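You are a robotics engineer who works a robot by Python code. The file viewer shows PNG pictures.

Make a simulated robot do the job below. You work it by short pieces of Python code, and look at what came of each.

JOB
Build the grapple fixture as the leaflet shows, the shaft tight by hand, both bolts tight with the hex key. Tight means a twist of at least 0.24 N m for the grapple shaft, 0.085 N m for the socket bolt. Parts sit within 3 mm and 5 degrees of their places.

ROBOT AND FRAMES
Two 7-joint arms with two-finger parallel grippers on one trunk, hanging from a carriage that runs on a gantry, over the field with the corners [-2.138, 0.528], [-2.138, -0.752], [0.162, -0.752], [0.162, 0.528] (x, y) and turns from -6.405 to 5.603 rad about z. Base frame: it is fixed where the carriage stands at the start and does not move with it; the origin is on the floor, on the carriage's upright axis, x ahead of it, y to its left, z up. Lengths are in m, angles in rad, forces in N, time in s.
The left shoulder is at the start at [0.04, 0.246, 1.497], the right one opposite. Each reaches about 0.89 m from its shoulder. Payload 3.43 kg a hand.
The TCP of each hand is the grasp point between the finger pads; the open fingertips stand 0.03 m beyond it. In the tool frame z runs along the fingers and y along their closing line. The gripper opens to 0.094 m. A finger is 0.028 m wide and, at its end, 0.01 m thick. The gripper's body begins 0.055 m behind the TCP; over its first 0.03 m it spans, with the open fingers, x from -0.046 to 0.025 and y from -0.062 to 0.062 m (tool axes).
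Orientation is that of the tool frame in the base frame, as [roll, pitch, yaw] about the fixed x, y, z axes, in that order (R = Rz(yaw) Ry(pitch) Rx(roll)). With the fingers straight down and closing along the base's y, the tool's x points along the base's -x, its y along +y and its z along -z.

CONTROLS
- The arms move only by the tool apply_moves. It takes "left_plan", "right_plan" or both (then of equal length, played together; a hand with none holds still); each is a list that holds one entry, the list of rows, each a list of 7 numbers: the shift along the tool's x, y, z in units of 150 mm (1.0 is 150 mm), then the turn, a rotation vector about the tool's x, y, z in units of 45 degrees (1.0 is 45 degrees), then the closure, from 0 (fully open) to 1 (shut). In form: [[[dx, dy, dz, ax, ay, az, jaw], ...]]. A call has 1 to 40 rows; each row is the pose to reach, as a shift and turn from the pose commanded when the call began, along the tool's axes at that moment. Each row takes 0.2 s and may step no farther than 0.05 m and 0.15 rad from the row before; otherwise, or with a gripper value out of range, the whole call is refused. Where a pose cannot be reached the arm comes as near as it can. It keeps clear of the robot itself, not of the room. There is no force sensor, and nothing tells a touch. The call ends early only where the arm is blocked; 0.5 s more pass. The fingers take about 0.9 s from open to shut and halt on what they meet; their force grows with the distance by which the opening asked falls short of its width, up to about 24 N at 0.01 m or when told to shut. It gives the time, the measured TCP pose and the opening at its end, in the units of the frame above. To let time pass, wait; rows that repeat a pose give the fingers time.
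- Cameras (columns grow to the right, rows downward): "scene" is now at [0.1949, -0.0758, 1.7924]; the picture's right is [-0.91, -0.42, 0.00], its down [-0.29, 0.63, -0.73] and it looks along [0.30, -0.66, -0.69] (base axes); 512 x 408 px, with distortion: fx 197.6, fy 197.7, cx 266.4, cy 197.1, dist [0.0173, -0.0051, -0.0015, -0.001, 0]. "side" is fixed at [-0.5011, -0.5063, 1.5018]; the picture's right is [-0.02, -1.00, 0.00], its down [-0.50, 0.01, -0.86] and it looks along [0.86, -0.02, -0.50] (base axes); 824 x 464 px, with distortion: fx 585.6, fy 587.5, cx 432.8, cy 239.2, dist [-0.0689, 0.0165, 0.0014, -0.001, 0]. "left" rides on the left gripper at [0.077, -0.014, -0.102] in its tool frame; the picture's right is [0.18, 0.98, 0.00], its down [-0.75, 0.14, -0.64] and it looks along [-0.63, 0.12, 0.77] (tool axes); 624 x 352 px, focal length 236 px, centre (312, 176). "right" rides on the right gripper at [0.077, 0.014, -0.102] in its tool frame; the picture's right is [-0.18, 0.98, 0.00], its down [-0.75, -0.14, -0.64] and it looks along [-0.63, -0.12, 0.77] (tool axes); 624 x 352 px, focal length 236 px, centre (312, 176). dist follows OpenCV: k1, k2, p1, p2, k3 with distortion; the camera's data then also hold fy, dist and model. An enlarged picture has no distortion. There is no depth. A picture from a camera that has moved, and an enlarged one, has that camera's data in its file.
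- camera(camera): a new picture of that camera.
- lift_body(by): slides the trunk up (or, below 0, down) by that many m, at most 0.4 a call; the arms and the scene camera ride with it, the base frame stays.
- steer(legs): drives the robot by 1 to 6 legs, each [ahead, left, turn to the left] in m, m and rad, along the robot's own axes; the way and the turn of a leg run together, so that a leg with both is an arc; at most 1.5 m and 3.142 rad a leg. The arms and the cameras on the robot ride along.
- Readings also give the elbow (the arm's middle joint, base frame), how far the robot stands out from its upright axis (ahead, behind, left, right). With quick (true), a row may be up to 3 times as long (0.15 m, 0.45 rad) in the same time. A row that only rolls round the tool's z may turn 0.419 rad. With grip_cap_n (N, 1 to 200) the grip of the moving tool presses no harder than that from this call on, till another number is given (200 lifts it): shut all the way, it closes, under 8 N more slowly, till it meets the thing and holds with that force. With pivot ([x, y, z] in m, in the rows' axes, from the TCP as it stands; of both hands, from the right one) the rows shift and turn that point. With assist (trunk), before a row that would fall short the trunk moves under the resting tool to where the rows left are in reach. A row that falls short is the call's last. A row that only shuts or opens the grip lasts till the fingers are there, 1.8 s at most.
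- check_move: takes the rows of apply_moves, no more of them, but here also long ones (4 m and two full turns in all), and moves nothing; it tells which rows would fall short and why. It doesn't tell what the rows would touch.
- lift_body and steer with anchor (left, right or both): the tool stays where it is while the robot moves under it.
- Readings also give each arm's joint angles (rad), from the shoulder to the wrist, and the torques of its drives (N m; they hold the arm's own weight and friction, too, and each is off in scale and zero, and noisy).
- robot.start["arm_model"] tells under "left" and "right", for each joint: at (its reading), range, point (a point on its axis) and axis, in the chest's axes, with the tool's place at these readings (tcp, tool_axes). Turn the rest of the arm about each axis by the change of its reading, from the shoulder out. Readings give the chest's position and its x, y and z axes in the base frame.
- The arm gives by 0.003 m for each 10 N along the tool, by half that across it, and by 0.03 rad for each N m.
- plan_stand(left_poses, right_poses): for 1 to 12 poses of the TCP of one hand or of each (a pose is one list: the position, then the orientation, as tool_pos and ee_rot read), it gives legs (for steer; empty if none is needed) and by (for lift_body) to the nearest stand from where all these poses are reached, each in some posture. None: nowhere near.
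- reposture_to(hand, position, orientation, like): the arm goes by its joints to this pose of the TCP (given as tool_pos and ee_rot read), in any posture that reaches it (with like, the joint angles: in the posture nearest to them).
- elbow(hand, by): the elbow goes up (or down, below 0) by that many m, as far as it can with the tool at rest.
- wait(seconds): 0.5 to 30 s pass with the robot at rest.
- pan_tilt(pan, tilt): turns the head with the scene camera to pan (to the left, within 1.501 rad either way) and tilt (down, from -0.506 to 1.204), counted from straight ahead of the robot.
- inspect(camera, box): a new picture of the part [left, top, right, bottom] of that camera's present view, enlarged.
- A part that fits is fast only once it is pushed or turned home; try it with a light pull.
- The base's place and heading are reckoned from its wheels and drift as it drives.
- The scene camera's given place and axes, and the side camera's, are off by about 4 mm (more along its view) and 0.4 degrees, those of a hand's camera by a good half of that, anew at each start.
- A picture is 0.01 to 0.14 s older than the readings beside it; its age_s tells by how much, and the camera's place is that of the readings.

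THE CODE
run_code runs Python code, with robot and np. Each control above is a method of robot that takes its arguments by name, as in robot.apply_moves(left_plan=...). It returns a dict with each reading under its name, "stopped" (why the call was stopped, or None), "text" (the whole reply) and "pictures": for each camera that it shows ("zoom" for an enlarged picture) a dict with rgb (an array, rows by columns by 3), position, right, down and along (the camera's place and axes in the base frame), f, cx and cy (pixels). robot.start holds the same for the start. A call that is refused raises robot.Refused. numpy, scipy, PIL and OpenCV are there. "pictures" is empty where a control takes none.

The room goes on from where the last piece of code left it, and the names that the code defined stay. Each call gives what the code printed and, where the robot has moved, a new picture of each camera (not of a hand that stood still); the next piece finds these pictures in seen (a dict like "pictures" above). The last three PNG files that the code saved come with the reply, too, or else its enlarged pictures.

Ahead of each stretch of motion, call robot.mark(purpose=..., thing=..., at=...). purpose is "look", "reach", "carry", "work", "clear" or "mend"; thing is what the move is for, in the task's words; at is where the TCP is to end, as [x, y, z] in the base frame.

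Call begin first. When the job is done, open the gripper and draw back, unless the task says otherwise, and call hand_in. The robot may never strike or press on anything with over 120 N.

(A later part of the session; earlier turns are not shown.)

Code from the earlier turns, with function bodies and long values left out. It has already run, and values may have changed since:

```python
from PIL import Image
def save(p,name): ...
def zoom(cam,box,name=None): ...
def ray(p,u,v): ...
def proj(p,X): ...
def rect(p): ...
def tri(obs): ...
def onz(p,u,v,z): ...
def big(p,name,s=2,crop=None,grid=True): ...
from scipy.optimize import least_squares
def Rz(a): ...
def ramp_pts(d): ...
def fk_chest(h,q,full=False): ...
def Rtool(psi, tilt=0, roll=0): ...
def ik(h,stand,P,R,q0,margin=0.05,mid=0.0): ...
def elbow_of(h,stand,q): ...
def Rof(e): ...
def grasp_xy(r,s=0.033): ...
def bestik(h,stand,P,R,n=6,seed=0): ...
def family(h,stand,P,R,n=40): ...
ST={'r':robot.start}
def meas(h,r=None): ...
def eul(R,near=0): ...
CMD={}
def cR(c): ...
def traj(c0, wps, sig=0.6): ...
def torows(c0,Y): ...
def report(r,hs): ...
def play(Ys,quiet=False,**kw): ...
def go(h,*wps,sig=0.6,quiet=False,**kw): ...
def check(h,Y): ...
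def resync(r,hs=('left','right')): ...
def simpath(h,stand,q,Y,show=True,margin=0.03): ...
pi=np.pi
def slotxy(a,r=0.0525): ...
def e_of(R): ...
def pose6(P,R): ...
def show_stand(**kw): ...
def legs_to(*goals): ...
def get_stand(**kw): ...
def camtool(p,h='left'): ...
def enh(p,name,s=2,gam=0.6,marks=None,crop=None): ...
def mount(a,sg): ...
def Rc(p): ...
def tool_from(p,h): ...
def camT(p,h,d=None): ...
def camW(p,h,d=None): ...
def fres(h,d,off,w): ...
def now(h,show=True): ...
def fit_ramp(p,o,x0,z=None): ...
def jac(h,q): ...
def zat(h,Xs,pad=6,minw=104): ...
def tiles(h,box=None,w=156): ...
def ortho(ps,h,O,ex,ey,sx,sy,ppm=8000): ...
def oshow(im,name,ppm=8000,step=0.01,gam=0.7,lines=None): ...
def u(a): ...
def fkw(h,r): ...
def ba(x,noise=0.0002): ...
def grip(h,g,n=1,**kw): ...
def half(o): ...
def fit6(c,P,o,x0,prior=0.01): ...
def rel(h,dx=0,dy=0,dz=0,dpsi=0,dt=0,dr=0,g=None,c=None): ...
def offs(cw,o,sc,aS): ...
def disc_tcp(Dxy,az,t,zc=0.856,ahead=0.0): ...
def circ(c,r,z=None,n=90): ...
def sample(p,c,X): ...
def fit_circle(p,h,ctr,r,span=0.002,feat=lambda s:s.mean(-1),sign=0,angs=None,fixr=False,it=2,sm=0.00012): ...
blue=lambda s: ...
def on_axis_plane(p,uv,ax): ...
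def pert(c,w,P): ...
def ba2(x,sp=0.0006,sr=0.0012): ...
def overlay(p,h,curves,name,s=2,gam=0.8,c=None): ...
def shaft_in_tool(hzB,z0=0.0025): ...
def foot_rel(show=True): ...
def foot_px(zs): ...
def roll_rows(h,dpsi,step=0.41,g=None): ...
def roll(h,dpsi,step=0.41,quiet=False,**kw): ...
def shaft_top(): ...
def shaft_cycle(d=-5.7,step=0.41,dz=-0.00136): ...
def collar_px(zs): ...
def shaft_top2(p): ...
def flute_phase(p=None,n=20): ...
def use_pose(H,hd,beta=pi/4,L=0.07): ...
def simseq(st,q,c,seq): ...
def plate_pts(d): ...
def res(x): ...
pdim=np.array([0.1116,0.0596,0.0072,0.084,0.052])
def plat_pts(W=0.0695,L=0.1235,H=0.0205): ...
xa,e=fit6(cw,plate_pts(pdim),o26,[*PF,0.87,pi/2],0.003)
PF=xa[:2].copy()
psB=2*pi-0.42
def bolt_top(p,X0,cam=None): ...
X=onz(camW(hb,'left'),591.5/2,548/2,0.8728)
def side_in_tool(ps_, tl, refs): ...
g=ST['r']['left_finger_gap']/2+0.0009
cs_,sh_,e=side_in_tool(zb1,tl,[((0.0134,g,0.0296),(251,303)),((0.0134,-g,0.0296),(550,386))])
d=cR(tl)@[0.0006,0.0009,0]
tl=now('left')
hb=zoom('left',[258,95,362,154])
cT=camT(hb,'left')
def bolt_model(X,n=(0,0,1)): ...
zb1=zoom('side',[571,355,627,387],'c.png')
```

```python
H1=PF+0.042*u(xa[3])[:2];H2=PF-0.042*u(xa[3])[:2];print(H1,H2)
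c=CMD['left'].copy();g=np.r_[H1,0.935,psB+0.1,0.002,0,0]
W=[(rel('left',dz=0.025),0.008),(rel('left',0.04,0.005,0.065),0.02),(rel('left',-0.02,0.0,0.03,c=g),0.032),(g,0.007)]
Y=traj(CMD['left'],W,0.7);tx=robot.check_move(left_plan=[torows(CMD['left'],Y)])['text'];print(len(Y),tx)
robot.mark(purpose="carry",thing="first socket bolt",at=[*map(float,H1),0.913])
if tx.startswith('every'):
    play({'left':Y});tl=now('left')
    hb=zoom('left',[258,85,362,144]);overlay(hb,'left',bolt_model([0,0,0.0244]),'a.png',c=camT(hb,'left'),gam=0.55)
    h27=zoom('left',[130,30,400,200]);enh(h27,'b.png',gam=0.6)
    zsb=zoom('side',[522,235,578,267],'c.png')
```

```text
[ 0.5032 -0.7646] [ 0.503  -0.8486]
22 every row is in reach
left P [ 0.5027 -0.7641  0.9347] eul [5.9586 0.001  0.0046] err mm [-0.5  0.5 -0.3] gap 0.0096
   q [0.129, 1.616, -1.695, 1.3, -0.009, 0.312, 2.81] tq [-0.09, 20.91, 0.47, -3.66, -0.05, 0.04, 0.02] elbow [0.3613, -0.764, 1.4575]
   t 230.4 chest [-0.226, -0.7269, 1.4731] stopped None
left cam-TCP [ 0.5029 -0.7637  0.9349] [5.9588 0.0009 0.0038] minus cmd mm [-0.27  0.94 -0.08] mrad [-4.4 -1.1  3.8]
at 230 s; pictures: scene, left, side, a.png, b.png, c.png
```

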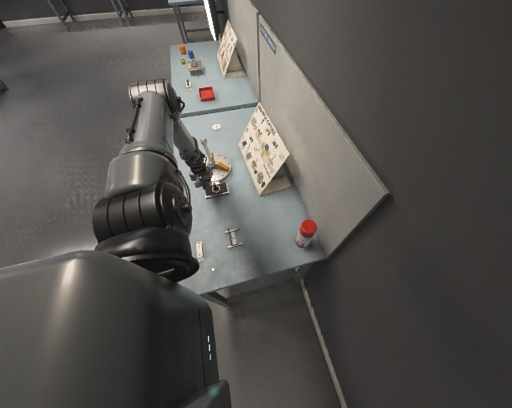

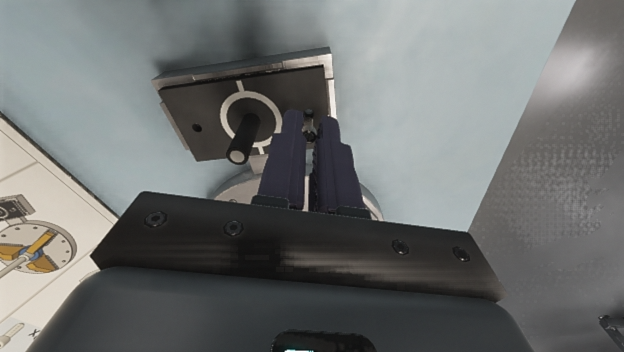

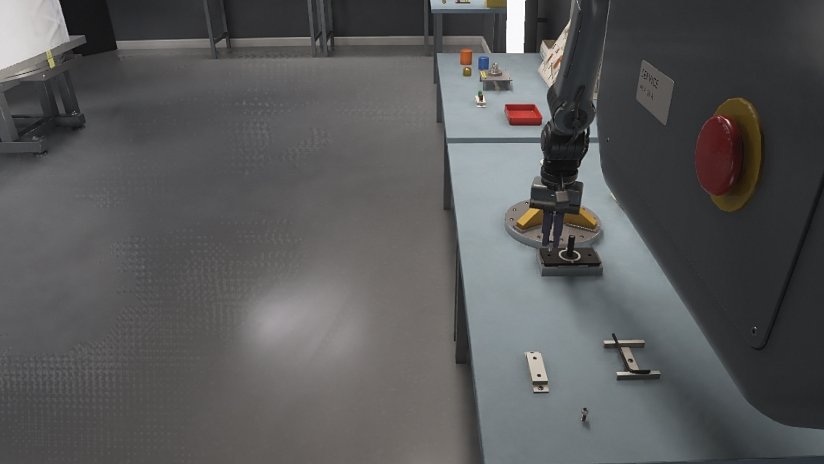

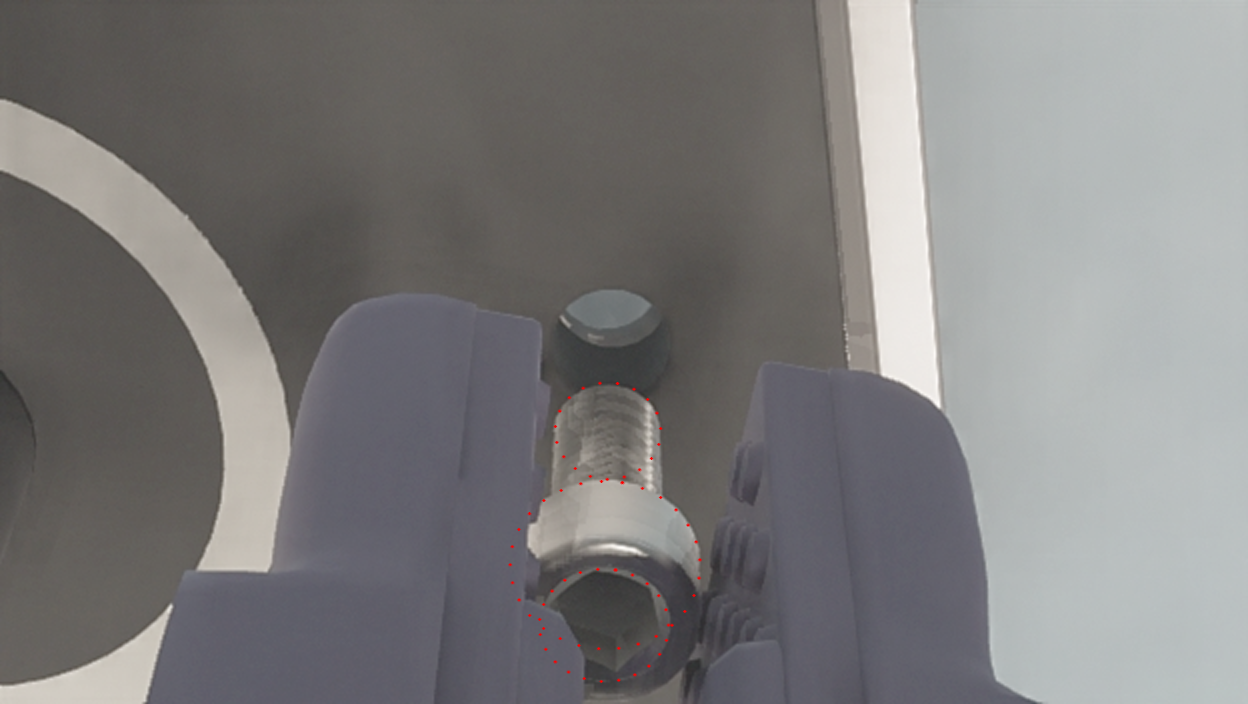

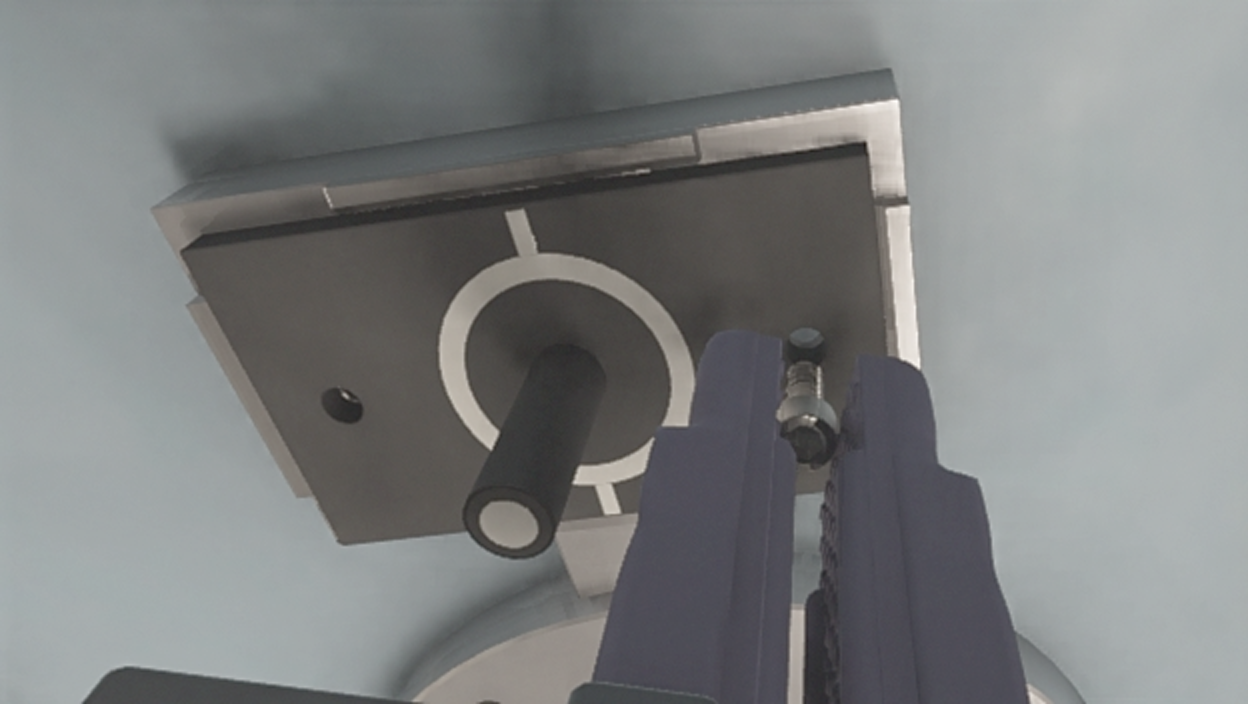

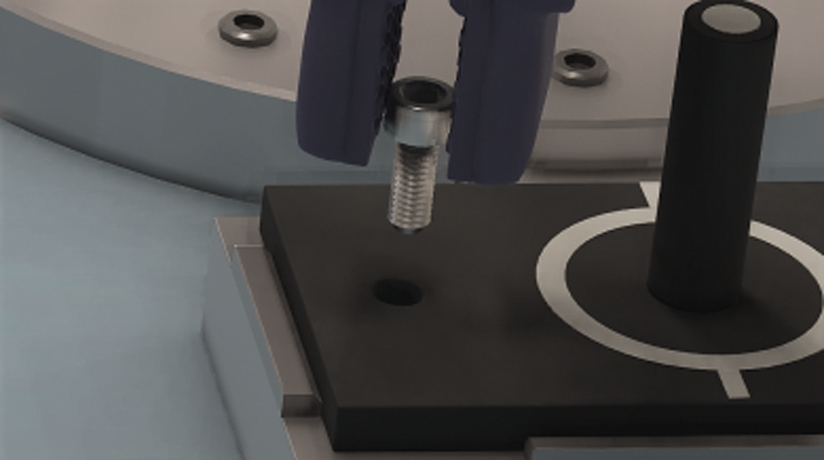

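```python
cw=camW(h27,'left')
o27=half({'tpp':(866,154),'bpp':(865,142),'tmp':(181,251),'bmp':(203,235),'tmm':(340,545),'hm':(342.5,405),'hp':(806,345),'post':(508,524.5)})
xp,e=fit6(cw,plate_pts(pdim),o27,[*PF,0.871,pi/2],0.002);print('plate',xp,e)
ztop=xp[2]+0.0072
print('ring',fit_circle(h27,'left',[*xp[:2],ztop],0.021,span=0.0015,sign=-1,angs=np.linspace(1.9,5.6,60)))
hole=onz(camW(hb,'left'),611/2,343/2,ztop);tip=tl[:3]+cR(tl)@[0,0,0.0464];print('hole',hole,'tip',tip,(tip-hole)*1000)
Hs=onz(zsb,398,292,0.8755);print(Hs,'tip predicted in side',proj(zsb,Hs+tip-hole))
```

```text
plate [ 0.503  -0.8057  0.8702  1.5651 -0.0012 -0.0003] 0.529427641116279
ring (array([ 0.5035, -0.8059,  0.8774]), np.float64(0.022246200806065635), np.float64(4.883787511550386e-05))
hole [ 0.5032 -0.7635  0.8774] tip [ 0.503  -0.7635  0.8885] [-0.2435 -0.0686 11.1269]
[ 0.5013 -0.7601  0.8755] tip predicted in side [406.554  225.5678]
at 230 s; pictures: none, as the robot has not moved
```

```python
def plate_now(show=False):
    # plate's centre and top height from the white ring's outer edge
    p=zat('left',circ([*PF,0.878],0.024));c=camW(p,'left');z=0.878
    for _ in range(2):
        ctr,r_,e=fit_circle(c,None,[*PF,z],0.0222,span=0.003,sign=-1,it=4);z=c['position'][2]-(c['position'][2]-z)*0.02225/r_
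    ctr,r_,e=fit_circle(c,None,[*ctr[:2],z],0.0222,span=0.001,sign=-1,it=2)
    if show: print('ring',ctr,r_,e)
    return ctr
def hole_rel(sg,L=0.0464):
    tl=now('left',False);ctr=plate_now();hole=ctr+sg*(np.array([0.5032,-0.7635,0.8774])-[0.5035,-0.8059,0.8774])
    tip=tl[:3]+cR(tl)@[0,0,L];print('tip - hole mm',((tip-hole)*1000).round(2),'ring',ctr);return tip-hole
hole_rel(1)
go('left',(rel('left',0.0001,0.0003,-0.009),0.002))
hole_rel(1)
hb=zoom('left',[258,85,362,144]);overlay(hb,'left',bolt_model([0,0,0.0244]),'a.png',c=camT(hb,'left'),gam=0.55)
zsb=zoom('side',[522,235,578,267],'c.png')
```

```text
tip - hole mm [-0.29  0.04 11.39] ring [ 0.5036 -0.806   0.8771]
left P [ 0.5013 -0.7635  0.9263] eul [5.9586 0.001  0.0046] err mm [-2.   0.8  0.3] gap 0.0096
   q [0.124, 1.59, -1.698, 1.274, 0.002, 0.312, 2.817] tq [0.54, 22.34, 0.19, -2.53, -0.05, -0.09, 0.1] elbow [0.3604, -0.7647, 1.4522]
   t 231.9 chest [-0.226, -0.7269, 1.4731] stopped None
tip - hole mm [-0.41  0.83  2.71] ring [ 0.5033 -0.8066  0.8768]
at 232 s; pictures: scene, left, side, a.png, c.png
```

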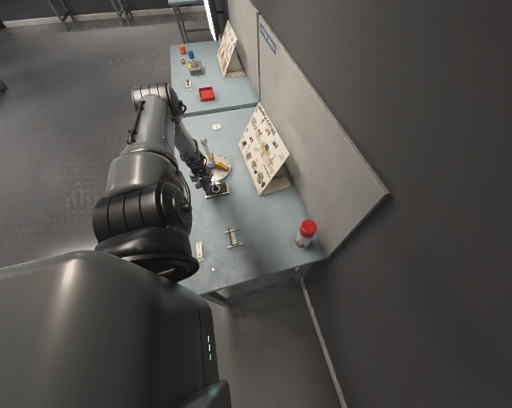

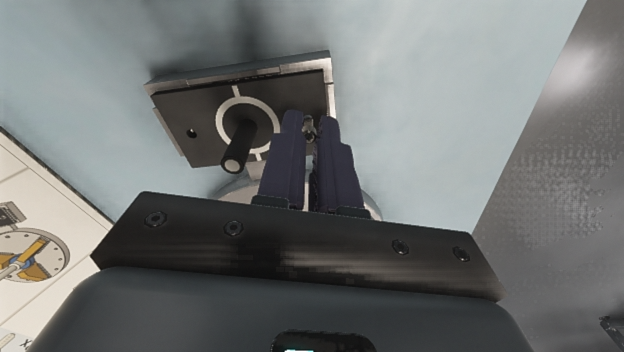

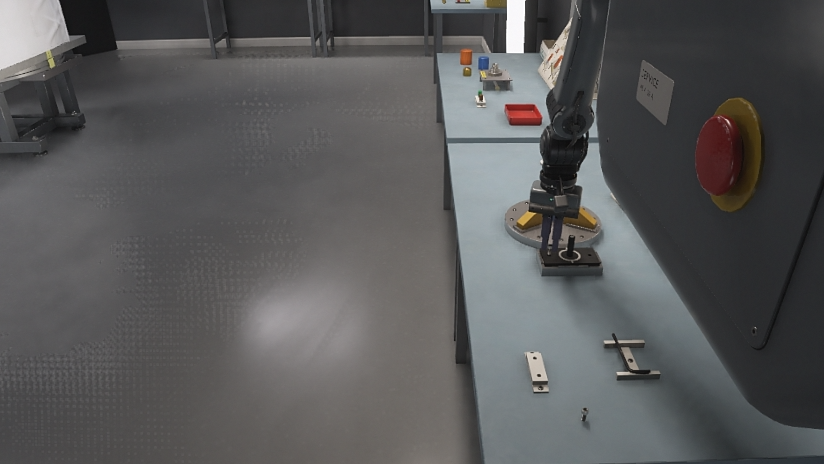

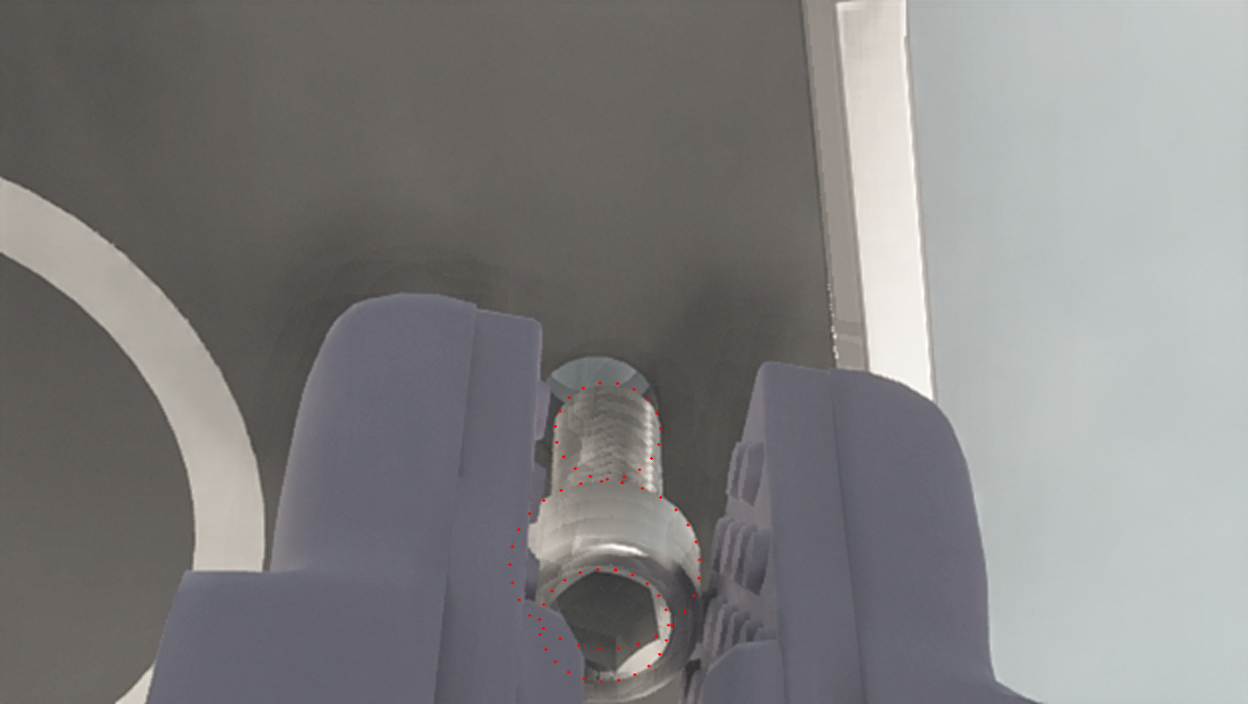

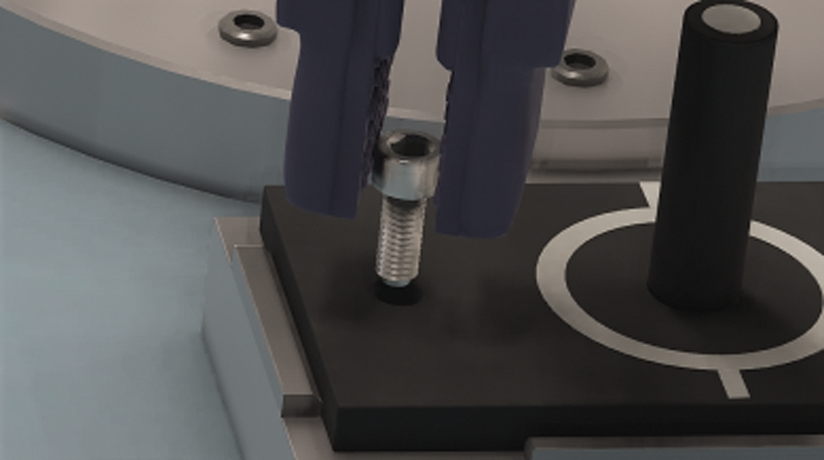

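```python
go('left',(rel('left',0.0003,-0.0004,-0.0015),0.001),(rel('left',0.0003,-0.0004,-0.011),0.0013))
hole_rel(1)
hb=zoom('left',[258,85,362,144]);overlay(hb,'left',bolt_model([0,0,0.0244]),'a.png',c=camT(hb,'left'),gam=0.55)
zsb=zoom('side',[522,235,578,267],'c.png')
```

```text
left P [ 0.5029 -0.766   0.9146] eul [5.9586 0.001  0.0046] err mm [-0.7 -1.3 -0.4] gap 0.0092
   q [0.12, 1.552, -1.698, 1.229, 0.005, 0.321, 2.822] tq [-0.96, 21.29, -0.48, -4.02, -0.09, 0.1, 0.05] elbow [0.3574, -0.766, 1.4371]
   t 234.4 chest [-0.226, -0.727, 1.4731] stopped None
tip - hole mm [ 0.92 -0.23 -9.03] ring [ 0.5042 -0.8071  0.8779]
at 234 s; pictures: scene, left, side, a.png, c.png
```

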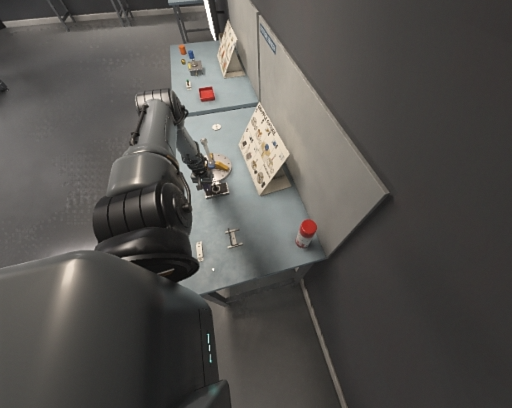

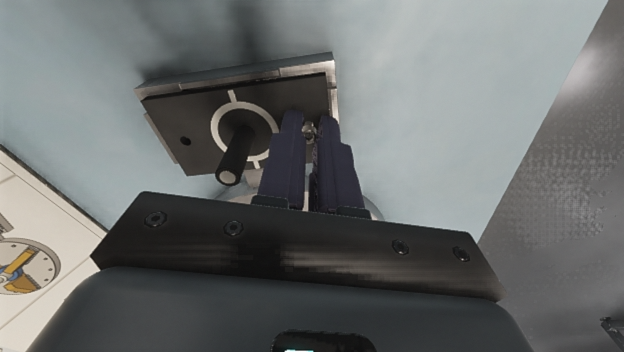

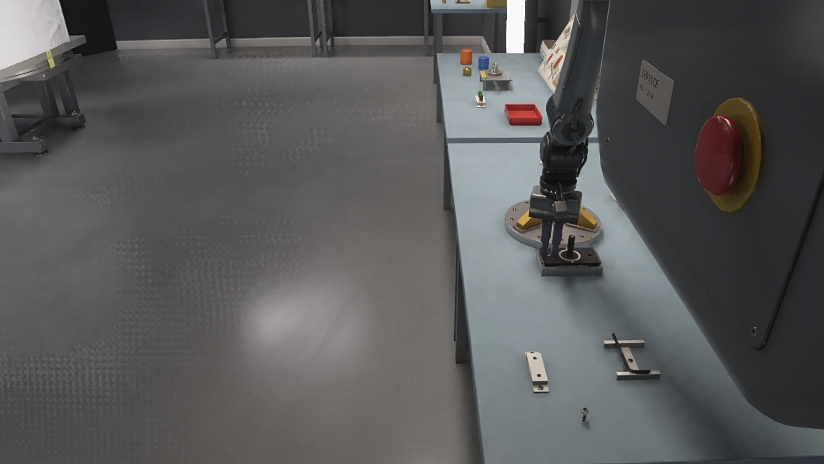

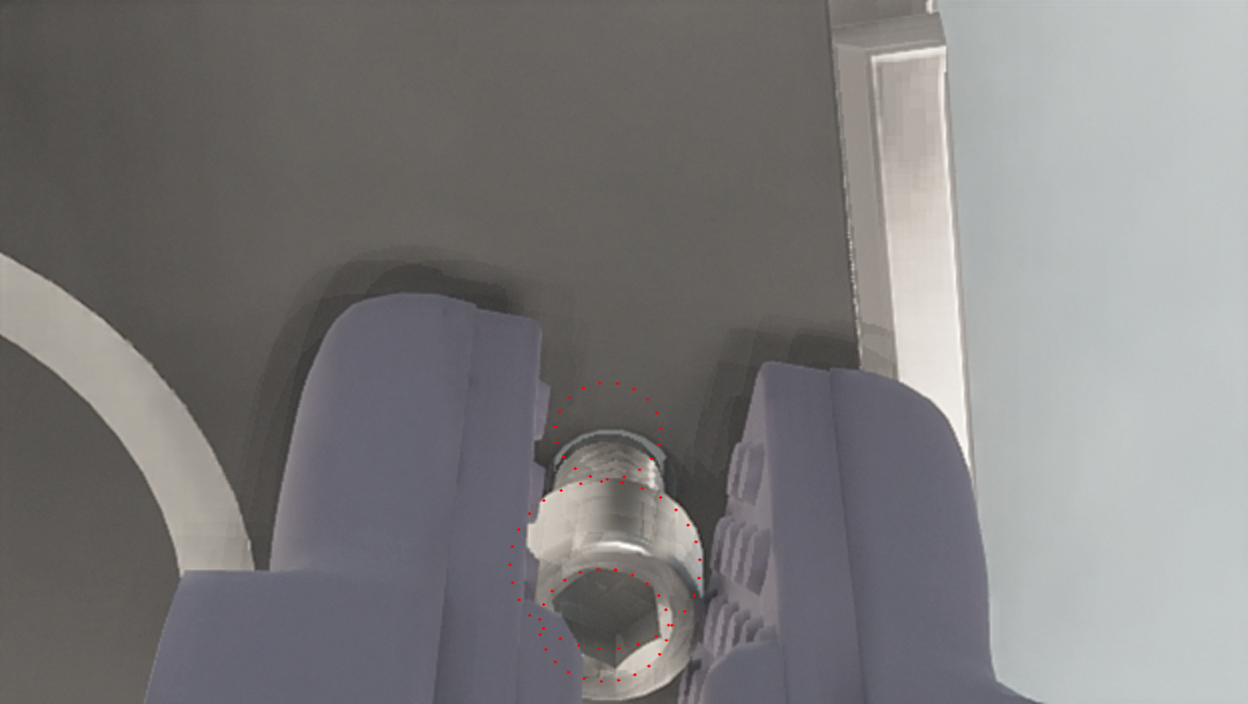

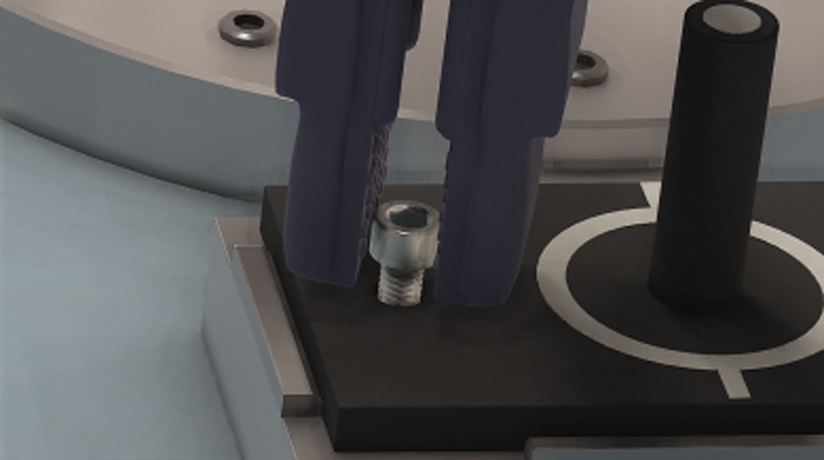

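```python
import inspect as _i
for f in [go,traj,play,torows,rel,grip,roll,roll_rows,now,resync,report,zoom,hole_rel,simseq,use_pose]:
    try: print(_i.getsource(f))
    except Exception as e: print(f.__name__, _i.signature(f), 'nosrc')
print(CMD)
```

```text
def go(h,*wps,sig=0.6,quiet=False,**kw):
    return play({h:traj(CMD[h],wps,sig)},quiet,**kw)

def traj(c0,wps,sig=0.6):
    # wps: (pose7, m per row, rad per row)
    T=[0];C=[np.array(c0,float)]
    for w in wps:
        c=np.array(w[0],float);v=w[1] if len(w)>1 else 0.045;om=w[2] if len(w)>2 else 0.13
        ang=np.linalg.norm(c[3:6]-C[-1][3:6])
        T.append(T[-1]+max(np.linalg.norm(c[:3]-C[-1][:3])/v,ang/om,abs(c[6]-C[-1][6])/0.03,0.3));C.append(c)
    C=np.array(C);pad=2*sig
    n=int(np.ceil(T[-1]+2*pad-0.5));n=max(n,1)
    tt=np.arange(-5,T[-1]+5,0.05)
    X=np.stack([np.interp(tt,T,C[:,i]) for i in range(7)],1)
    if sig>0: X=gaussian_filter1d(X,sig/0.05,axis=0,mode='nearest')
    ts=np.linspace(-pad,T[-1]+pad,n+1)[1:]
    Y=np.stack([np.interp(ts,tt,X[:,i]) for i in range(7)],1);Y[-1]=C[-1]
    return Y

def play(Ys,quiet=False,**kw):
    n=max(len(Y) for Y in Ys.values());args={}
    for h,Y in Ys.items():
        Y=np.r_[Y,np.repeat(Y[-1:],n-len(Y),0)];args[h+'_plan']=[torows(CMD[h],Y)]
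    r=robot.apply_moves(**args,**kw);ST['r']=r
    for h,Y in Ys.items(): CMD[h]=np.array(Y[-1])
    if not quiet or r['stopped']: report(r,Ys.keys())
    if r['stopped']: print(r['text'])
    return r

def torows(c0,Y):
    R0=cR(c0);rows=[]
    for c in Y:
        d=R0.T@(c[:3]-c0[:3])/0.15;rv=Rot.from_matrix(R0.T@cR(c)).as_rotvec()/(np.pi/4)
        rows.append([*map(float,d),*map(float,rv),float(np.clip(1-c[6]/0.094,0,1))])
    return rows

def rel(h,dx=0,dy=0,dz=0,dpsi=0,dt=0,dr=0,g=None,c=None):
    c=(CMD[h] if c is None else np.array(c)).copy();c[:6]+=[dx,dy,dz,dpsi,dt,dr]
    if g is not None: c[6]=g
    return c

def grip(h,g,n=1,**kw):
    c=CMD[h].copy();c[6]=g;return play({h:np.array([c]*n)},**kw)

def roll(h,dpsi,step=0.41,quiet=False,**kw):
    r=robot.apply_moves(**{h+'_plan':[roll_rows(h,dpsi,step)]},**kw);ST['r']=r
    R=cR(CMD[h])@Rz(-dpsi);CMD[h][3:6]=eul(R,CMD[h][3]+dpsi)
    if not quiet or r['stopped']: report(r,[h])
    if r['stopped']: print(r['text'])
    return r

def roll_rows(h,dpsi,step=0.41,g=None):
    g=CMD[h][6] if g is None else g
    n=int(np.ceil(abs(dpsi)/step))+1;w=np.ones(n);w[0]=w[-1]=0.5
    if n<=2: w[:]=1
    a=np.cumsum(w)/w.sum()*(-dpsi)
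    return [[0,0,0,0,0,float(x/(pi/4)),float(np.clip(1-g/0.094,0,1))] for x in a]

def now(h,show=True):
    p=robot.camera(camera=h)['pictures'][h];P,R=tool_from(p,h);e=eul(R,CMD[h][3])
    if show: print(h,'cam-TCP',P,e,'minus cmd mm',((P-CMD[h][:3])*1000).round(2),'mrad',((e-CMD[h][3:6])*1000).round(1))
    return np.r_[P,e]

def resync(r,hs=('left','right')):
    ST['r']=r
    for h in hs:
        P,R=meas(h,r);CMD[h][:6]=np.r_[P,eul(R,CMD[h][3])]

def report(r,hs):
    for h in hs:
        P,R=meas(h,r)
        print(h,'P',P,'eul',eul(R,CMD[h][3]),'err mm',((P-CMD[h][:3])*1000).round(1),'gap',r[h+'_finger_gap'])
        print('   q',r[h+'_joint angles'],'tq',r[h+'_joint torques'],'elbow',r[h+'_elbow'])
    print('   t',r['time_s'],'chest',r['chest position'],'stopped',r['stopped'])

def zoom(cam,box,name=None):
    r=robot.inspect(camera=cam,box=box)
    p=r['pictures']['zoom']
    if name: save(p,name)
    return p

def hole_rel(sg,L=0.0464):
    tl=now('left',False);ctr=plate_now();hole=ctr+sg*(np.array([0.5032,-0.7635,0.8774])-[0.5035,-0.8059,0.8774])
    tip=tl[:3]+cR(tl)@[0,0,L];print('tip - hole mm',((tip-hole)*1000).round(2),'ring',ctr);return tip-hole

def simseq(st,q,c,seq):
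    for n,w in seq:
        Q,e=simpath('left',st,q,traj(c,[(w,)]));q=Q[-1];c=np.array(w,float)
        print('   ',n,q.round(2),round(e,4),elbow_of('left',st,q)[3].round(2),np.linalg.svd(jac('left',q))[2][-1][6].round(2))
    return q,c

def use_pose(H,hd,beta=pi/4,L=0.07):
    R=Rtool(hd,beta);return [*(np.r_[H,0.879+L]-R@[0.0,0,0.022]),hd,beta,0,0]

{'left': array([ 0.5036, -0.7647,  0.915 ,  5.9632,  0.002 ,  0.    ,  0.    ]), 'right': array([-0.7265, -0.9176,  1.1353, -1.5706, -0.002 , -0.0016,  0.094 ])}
at 234 s; pictures: none, as the robot has not moved
```

```python
p1=zoom('side',[522,235,578,267],'s1')
p2=zoom('left',[258,85,362,144],'l1')
p3=zoom('side',[525,228,620,285],'s2')
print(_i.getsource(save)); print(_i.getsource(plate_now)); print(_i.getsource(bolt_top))
```

```text
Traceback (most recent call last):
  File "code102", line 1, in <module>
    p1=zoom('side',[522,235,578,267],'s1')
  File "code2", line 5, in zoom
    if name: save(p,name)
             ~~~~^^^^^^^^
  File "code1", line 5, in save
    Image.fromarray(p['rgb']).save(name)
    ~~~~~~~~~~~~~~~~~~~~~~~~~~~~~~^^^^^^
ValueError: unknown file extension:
at 234 s; pictures: 543_zoom.png
```

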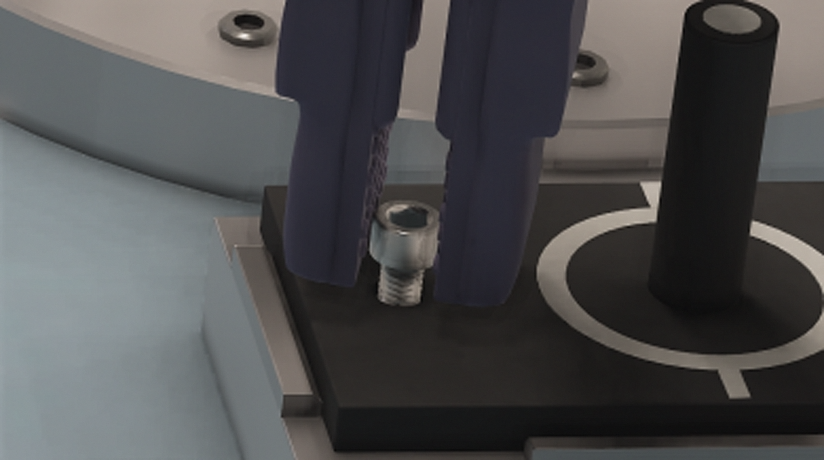

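```python
def z_(cam,box,name): return zoom(cam,box,name+'.png')
pA=z_('left',[258,85,362,144],'lA'); sA=z_('side',[522,235,578,267],'sA')
robot.mark(purpose='work',thing='first socket bolt',at=[0.5036,-0.7647,0.9135])
go('left',(rel('left',dz=-0.0015),0.001))
r=roll('left',-5.7,grip_cap_n=6)
pB=z_('left',[258,85,362,144],'lB'); sB=z_('side',[522,235,578,267],'sB')
Image.fromarray(np.concatenate([pA['rgb'],pB['rgb']],0)).save('cmp.png')
```

```text
left P [ 0.5046 -0.7649  0.9126] eul [5.9586 0.001  0.0046] err mm [ 1.  -0.2 -0.9] gap 0.0092
   q [0.119, 1.548, -1.698, 1.223, 0.005, 0.319, 2.824] tq [-1.42, 21.6, 0.21, -3.04, -0.15, 0.1, 0.07] elbow [0.3577, -0.7663, 1.4361]
   t 235.3 chest [-0.226, -0.7269, 1.4731] stopped None
left P [ 0.5015 -0.7653  0.9125] eul [ 0.2646 -0.001   0.0046] err mm [-2.1 -0.6 -1. ] gap 0.0096
   q [0.073, 1.546, -1.649, 1.222, 0.0, 0.328, -2.876] tq [0.23, 23.82, -0.17, -5.43, -0.08, -0.43, 0.02] elbow [0.3589, -0.7673, 1.4363]
   t 238.7 chest [-0.2265, -0.7269, 1.4731] stopped None
at 239 s; pictures: scene, left, side, lB.png, sB.png, cmp.png
```

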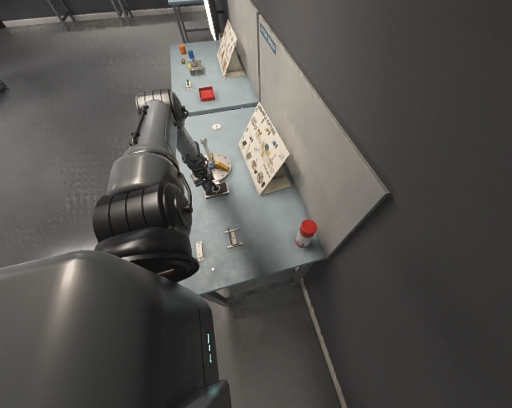

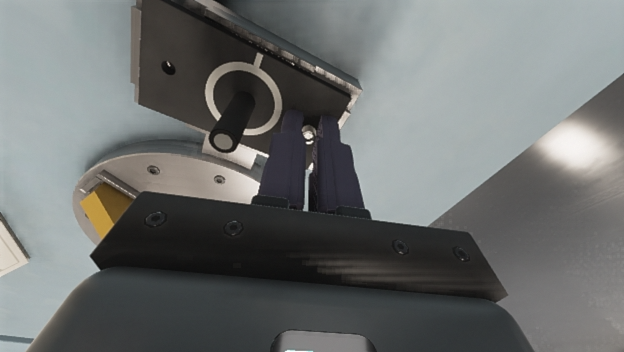

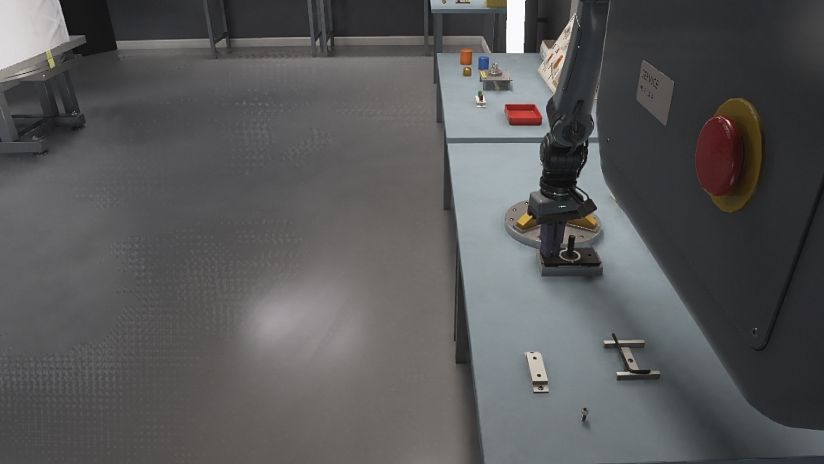

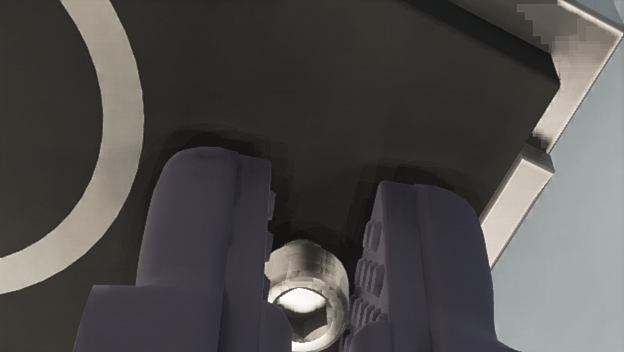

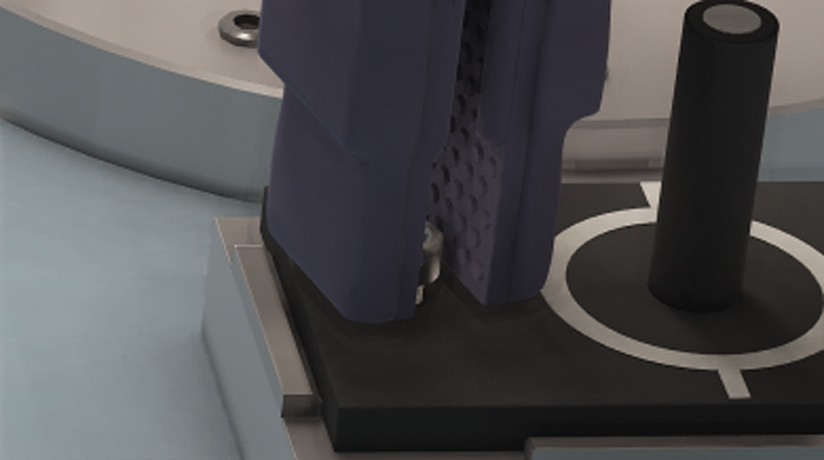

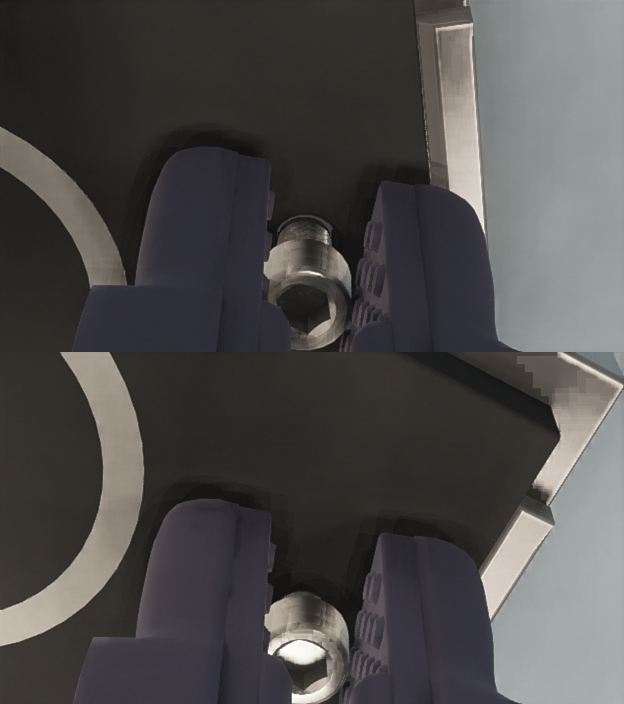

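```python
now('left')
grip('left',0.017)
now('left')
pC=z_('left',[258,85,362,144],'lC'); sC=z_('side',[522,235,578,267],'sC')
```

```text
left cam-TCP [ 0.502  -0.7638  0.9129] [ 0.2638 -0.0028  0.0063] minus cmd mm [-1.51  0.9  -0.62] mrad [ 0.6 -4.5  7.4]
left P [ 0.504  -0.7651  0.9136] eul [0.2626 0.005  0.0016] err mm [ 0.4 -0.4  0.1] gap 0.0176
   q [0.073, 1.548, -1.649, 1.225, 0.003, 0.319, -2.876] tq [-1.53, 21.35, -0.02, -3.31, 0.08, -0.1, 0.15] elbow [0.3575, -0.7672, 1.4345]
   t 239.6 chest [-0.226, -0.7269, 1.4731] stopped None
left cam-TCP [ 0.5064 -0.7642  0.9139] [0.2607 0.0049 0.0009] minus cmd mm [2.89 0.56 0.39] mrad [-2.5  3.2  2. ]
at 240 s; pictures: scene, left, side, lC.png, sC.png
```

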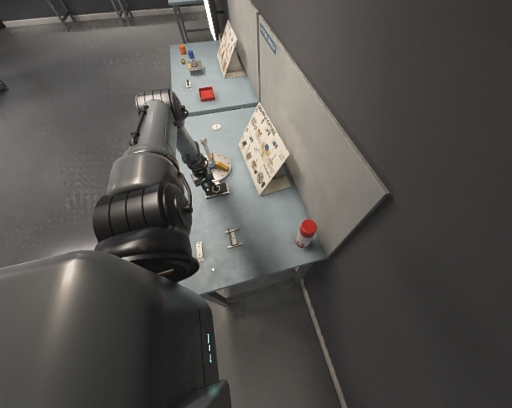

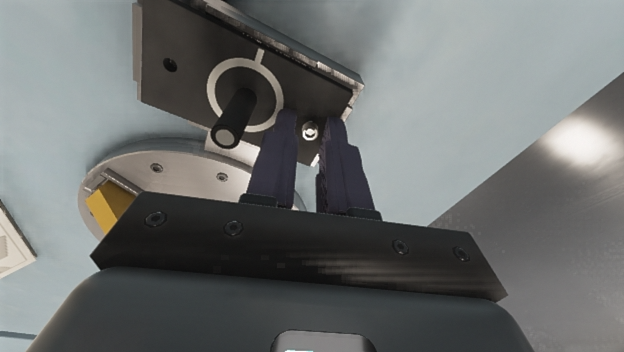

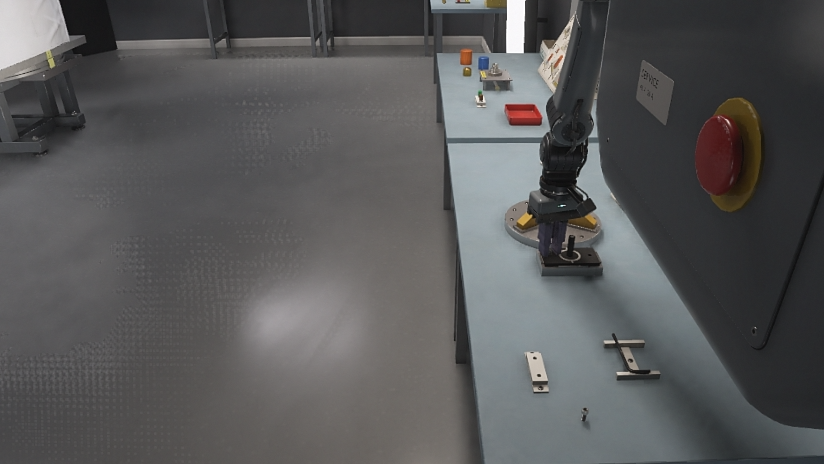

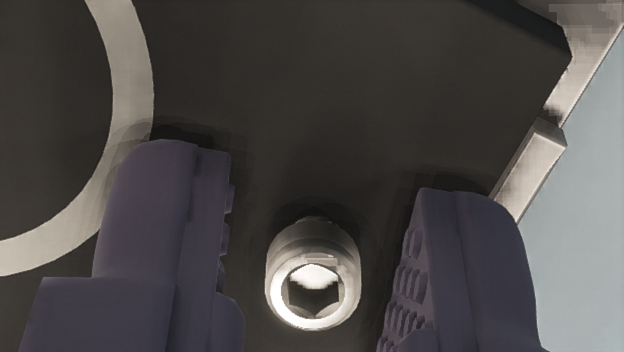

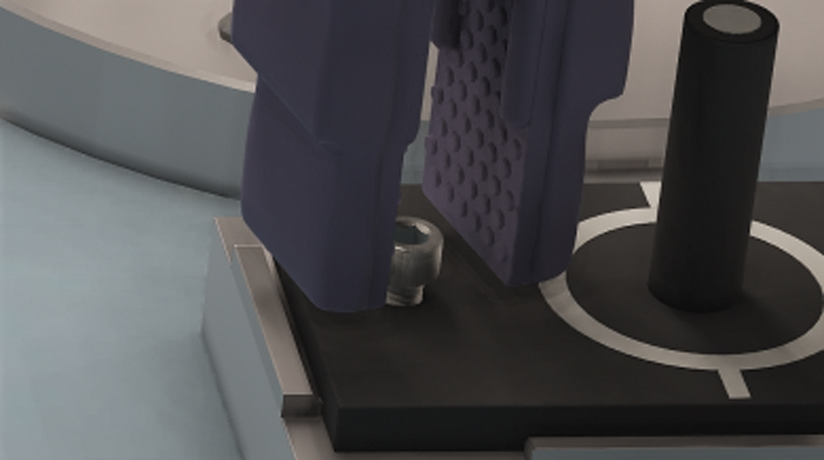

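```python
cT=camT(pC,'left')
for zt in [0.025,0.026,0.027]:
    X0=onz(cT,314,296,zt)
    a,ra,ea=fit_circle(cT,None,X0,0.0033,span=0.0008,sign=0,it=3,sm=0.00006)
    print(zt,X0,a,ra,ea)
X0=onz(cT,314,296,0.026);a,ra,ea=bolt_top(pC,X0,cT)
overlay(pC,'x',[circ(a,0.0033,n=24),circ(a,0.0046,n=30),circ(a+[0,0,.006],0.005,n=30),circ(a+[0,0,.0102],0.003,n=20)],'ov.png',c=cT)
print(plate_now(True))
tl=now('left')
# side: height of the head
print(proj(sC,np.array([[0.5032,-0.7643,0.8775],[0.5032,-0.7643,0.8877]])))
```

```text
0.025 [0.0018 0.0009 0.025 ] [0.0022 0.0007 0.025 ] 0.003166998102214701 6.646968487481744e-05
0.026 [0.0013 0.001  0.026 ] [0.0016 0.0008 0.026 ] 0.0031922450375001118 6.740189142054429e-05
0.027 [0.0007 0.0011 0.027 ] [0.0011 0.0009 0.027 ] 0.0032174236832515743 6.751507064909701e-05
ring [ 0.5052 -0.8059  0.8775] 0.022250523760530664 1.8805516901669247e-05
[ 0.5052 -0.8059  0.8775]
left cam-TCP [ 0.5064 -0.7642  0.9139] [0.2607 0.0049 0.0009] minus cmd mm [2.89 0.56 0.39] mrad [-2.5  3.2  2. ]
[[425.9989 272.4075]
 [433.418  210.6937]]
at 240 s; pictures: ov.png
```

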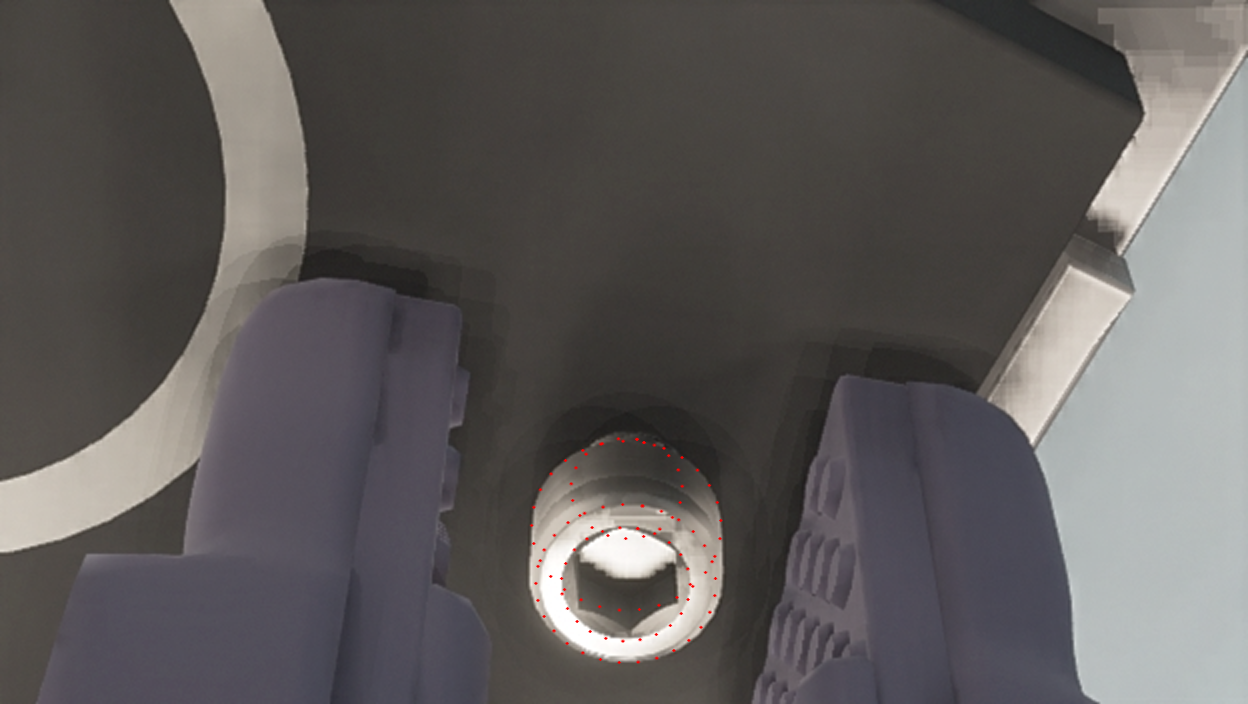

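```python
robot.mark(purpose='work',thing='first socket bolt',at=[0.5026,-0.7643,0.9102])
c=CMD['left'].copy();c[:3]=[0.5026,-0.7643,0.9102]
go('left',(c,0.002),quiet=True)
roll('left',5.7)
pD=z_('left',[258,85,362,144],'lD'); sD=z_('side',[522,235,578,267],'sD')
def head_in_tool(p,zt,uv=None):
    cT=camT(p,'left');X0=np.array([0,0,zt]) if uv is None else onz(cT,*uv,zt)
    a,ra,ea=fit_circle(cT,None,X0,0.005,span=0.002,sign=-1,it=3,sm=0.0001,fixr=True)
    return a,ra,ea
tl=now('left');plate_now(True)
```

```text
left P [ 0.5026 -0.7634  0.9113] eul [5.9696 0.005  0.0026] err mm [0.  0.9 1.1] gap 0.0176
   q [-0.169, 1.543, -1.401, 1.222, -0.003, 0.316, 2.82] tq [0.02, 20.96, 1.27, -2.95, 0.13, 0.15, -0.03] elbow [0.3574, -0.762, 1.4346]
   t 243.9 chest [-0.226, -0.7269, 1.4731] stopped None
left cam-TCP [ 0.5031 -0.7636  0.911 ] [5.9683 0.0011 0.002 ] minus cmd mm [0.46 0.66 0.82] mrad [ 5.1 -0.9  2. ]
ring [ 0.5041 -0.8065  0.8773] 0.0222511239249865 3.832626405332086e-05
at 244 s; pictures: scene, left, side, lD.png, sD.png
```

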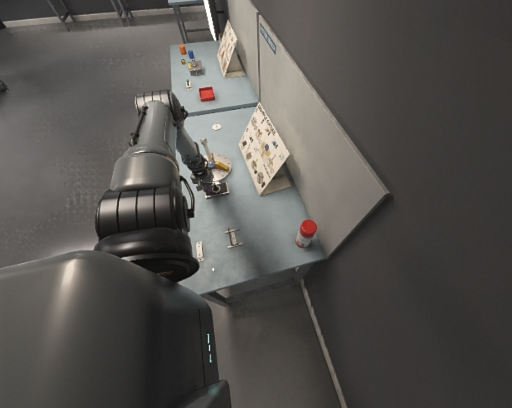

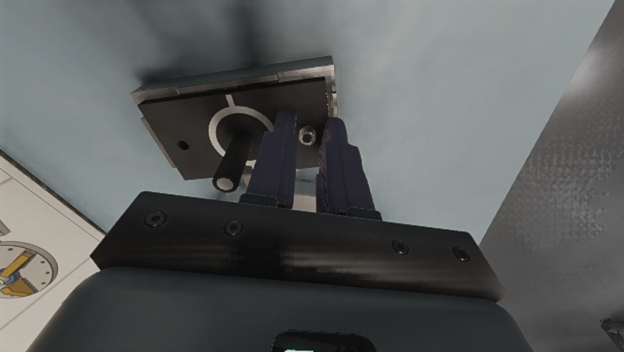

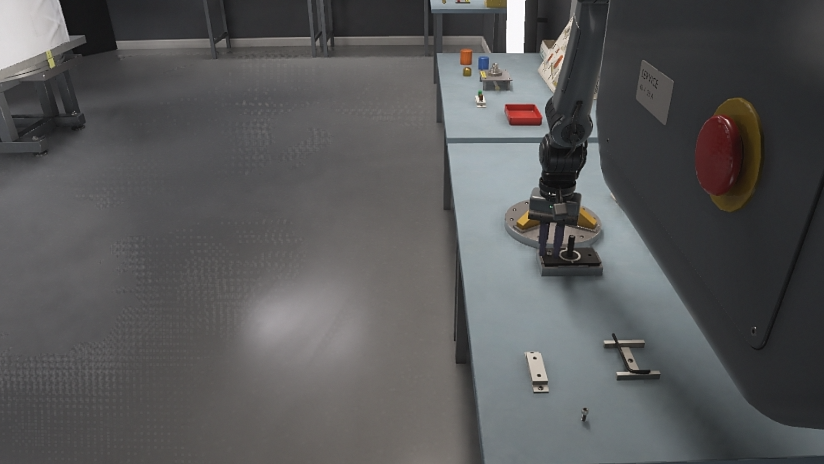

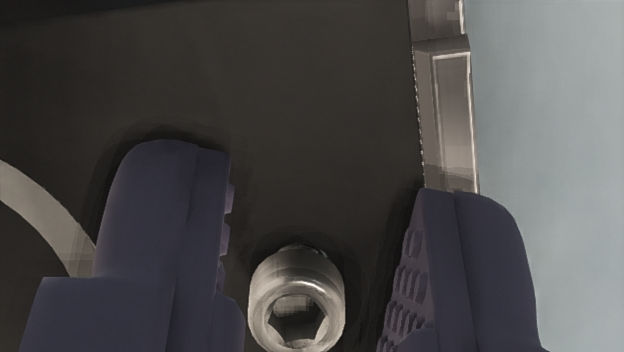

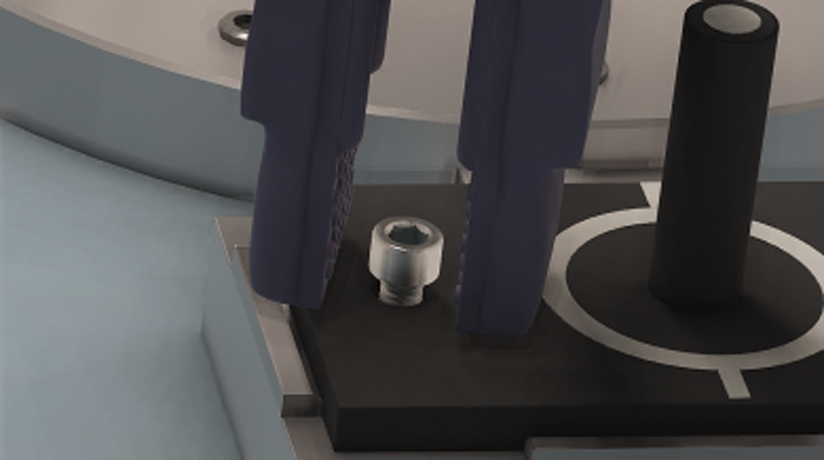

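```python
def stroke(a=5.7,cap=5,back=True,gap=0.017):
    grip('left',0.0,grip_cap_n=cap,quiet=True)
    g0=ST['r']['left_finger_gap']
    r=roll('left',-a,quiet=True);print('gap',g0,r['left_finger_gap'],'tq',r['left_joint torques'],'q',r['left_joint angles'])
    grip('left',gap,quiet=True)
    if back: r=roll('left',a,quiet=True);print('   back q',r['left_joint angles'],'t',r['time_s'])
stroke();sE=z_('side',[522,235,578,267],'sE')
stroke();sF=z_('side',[522,235,578,267],'sF');pF=z_('left',[258,85,362,144],'lF')
Image.fromarray(np.concatenate([s['rgb'][190:340,330:480] for s in (sD,sE,sF)],1)).resize((1350,450),Image.BICUBIC).save('cmp.png')
```

```text
gap 0.009 0.0089 tq [-1.97, 22.95, -0.87, -2.85, -0.49, 0.12, -0.01] q [-0.115, 1.539, -1.461, 1.216, 0.01, 0.323, -2.88]
   back q [-0.318, 1.543, -1.239, 1.222, -0.019, 0.318, 2.812] t 252.8
gap 0.0097 0.0095 tq [-0.73, 21.04, -0.31, -2.18, -0.34, 0.39, -0.01] q [-0.23, 1.541, -1.335, 1.222, -0.007, 0.314, -2.889]
   back q [-0.415, 1.538, -1.138, 1.22, -0.019, 0.319, 2.801] t 262.0
at 262 s; pictures: scene, side, sF.png, lF.png, cmp.png
```

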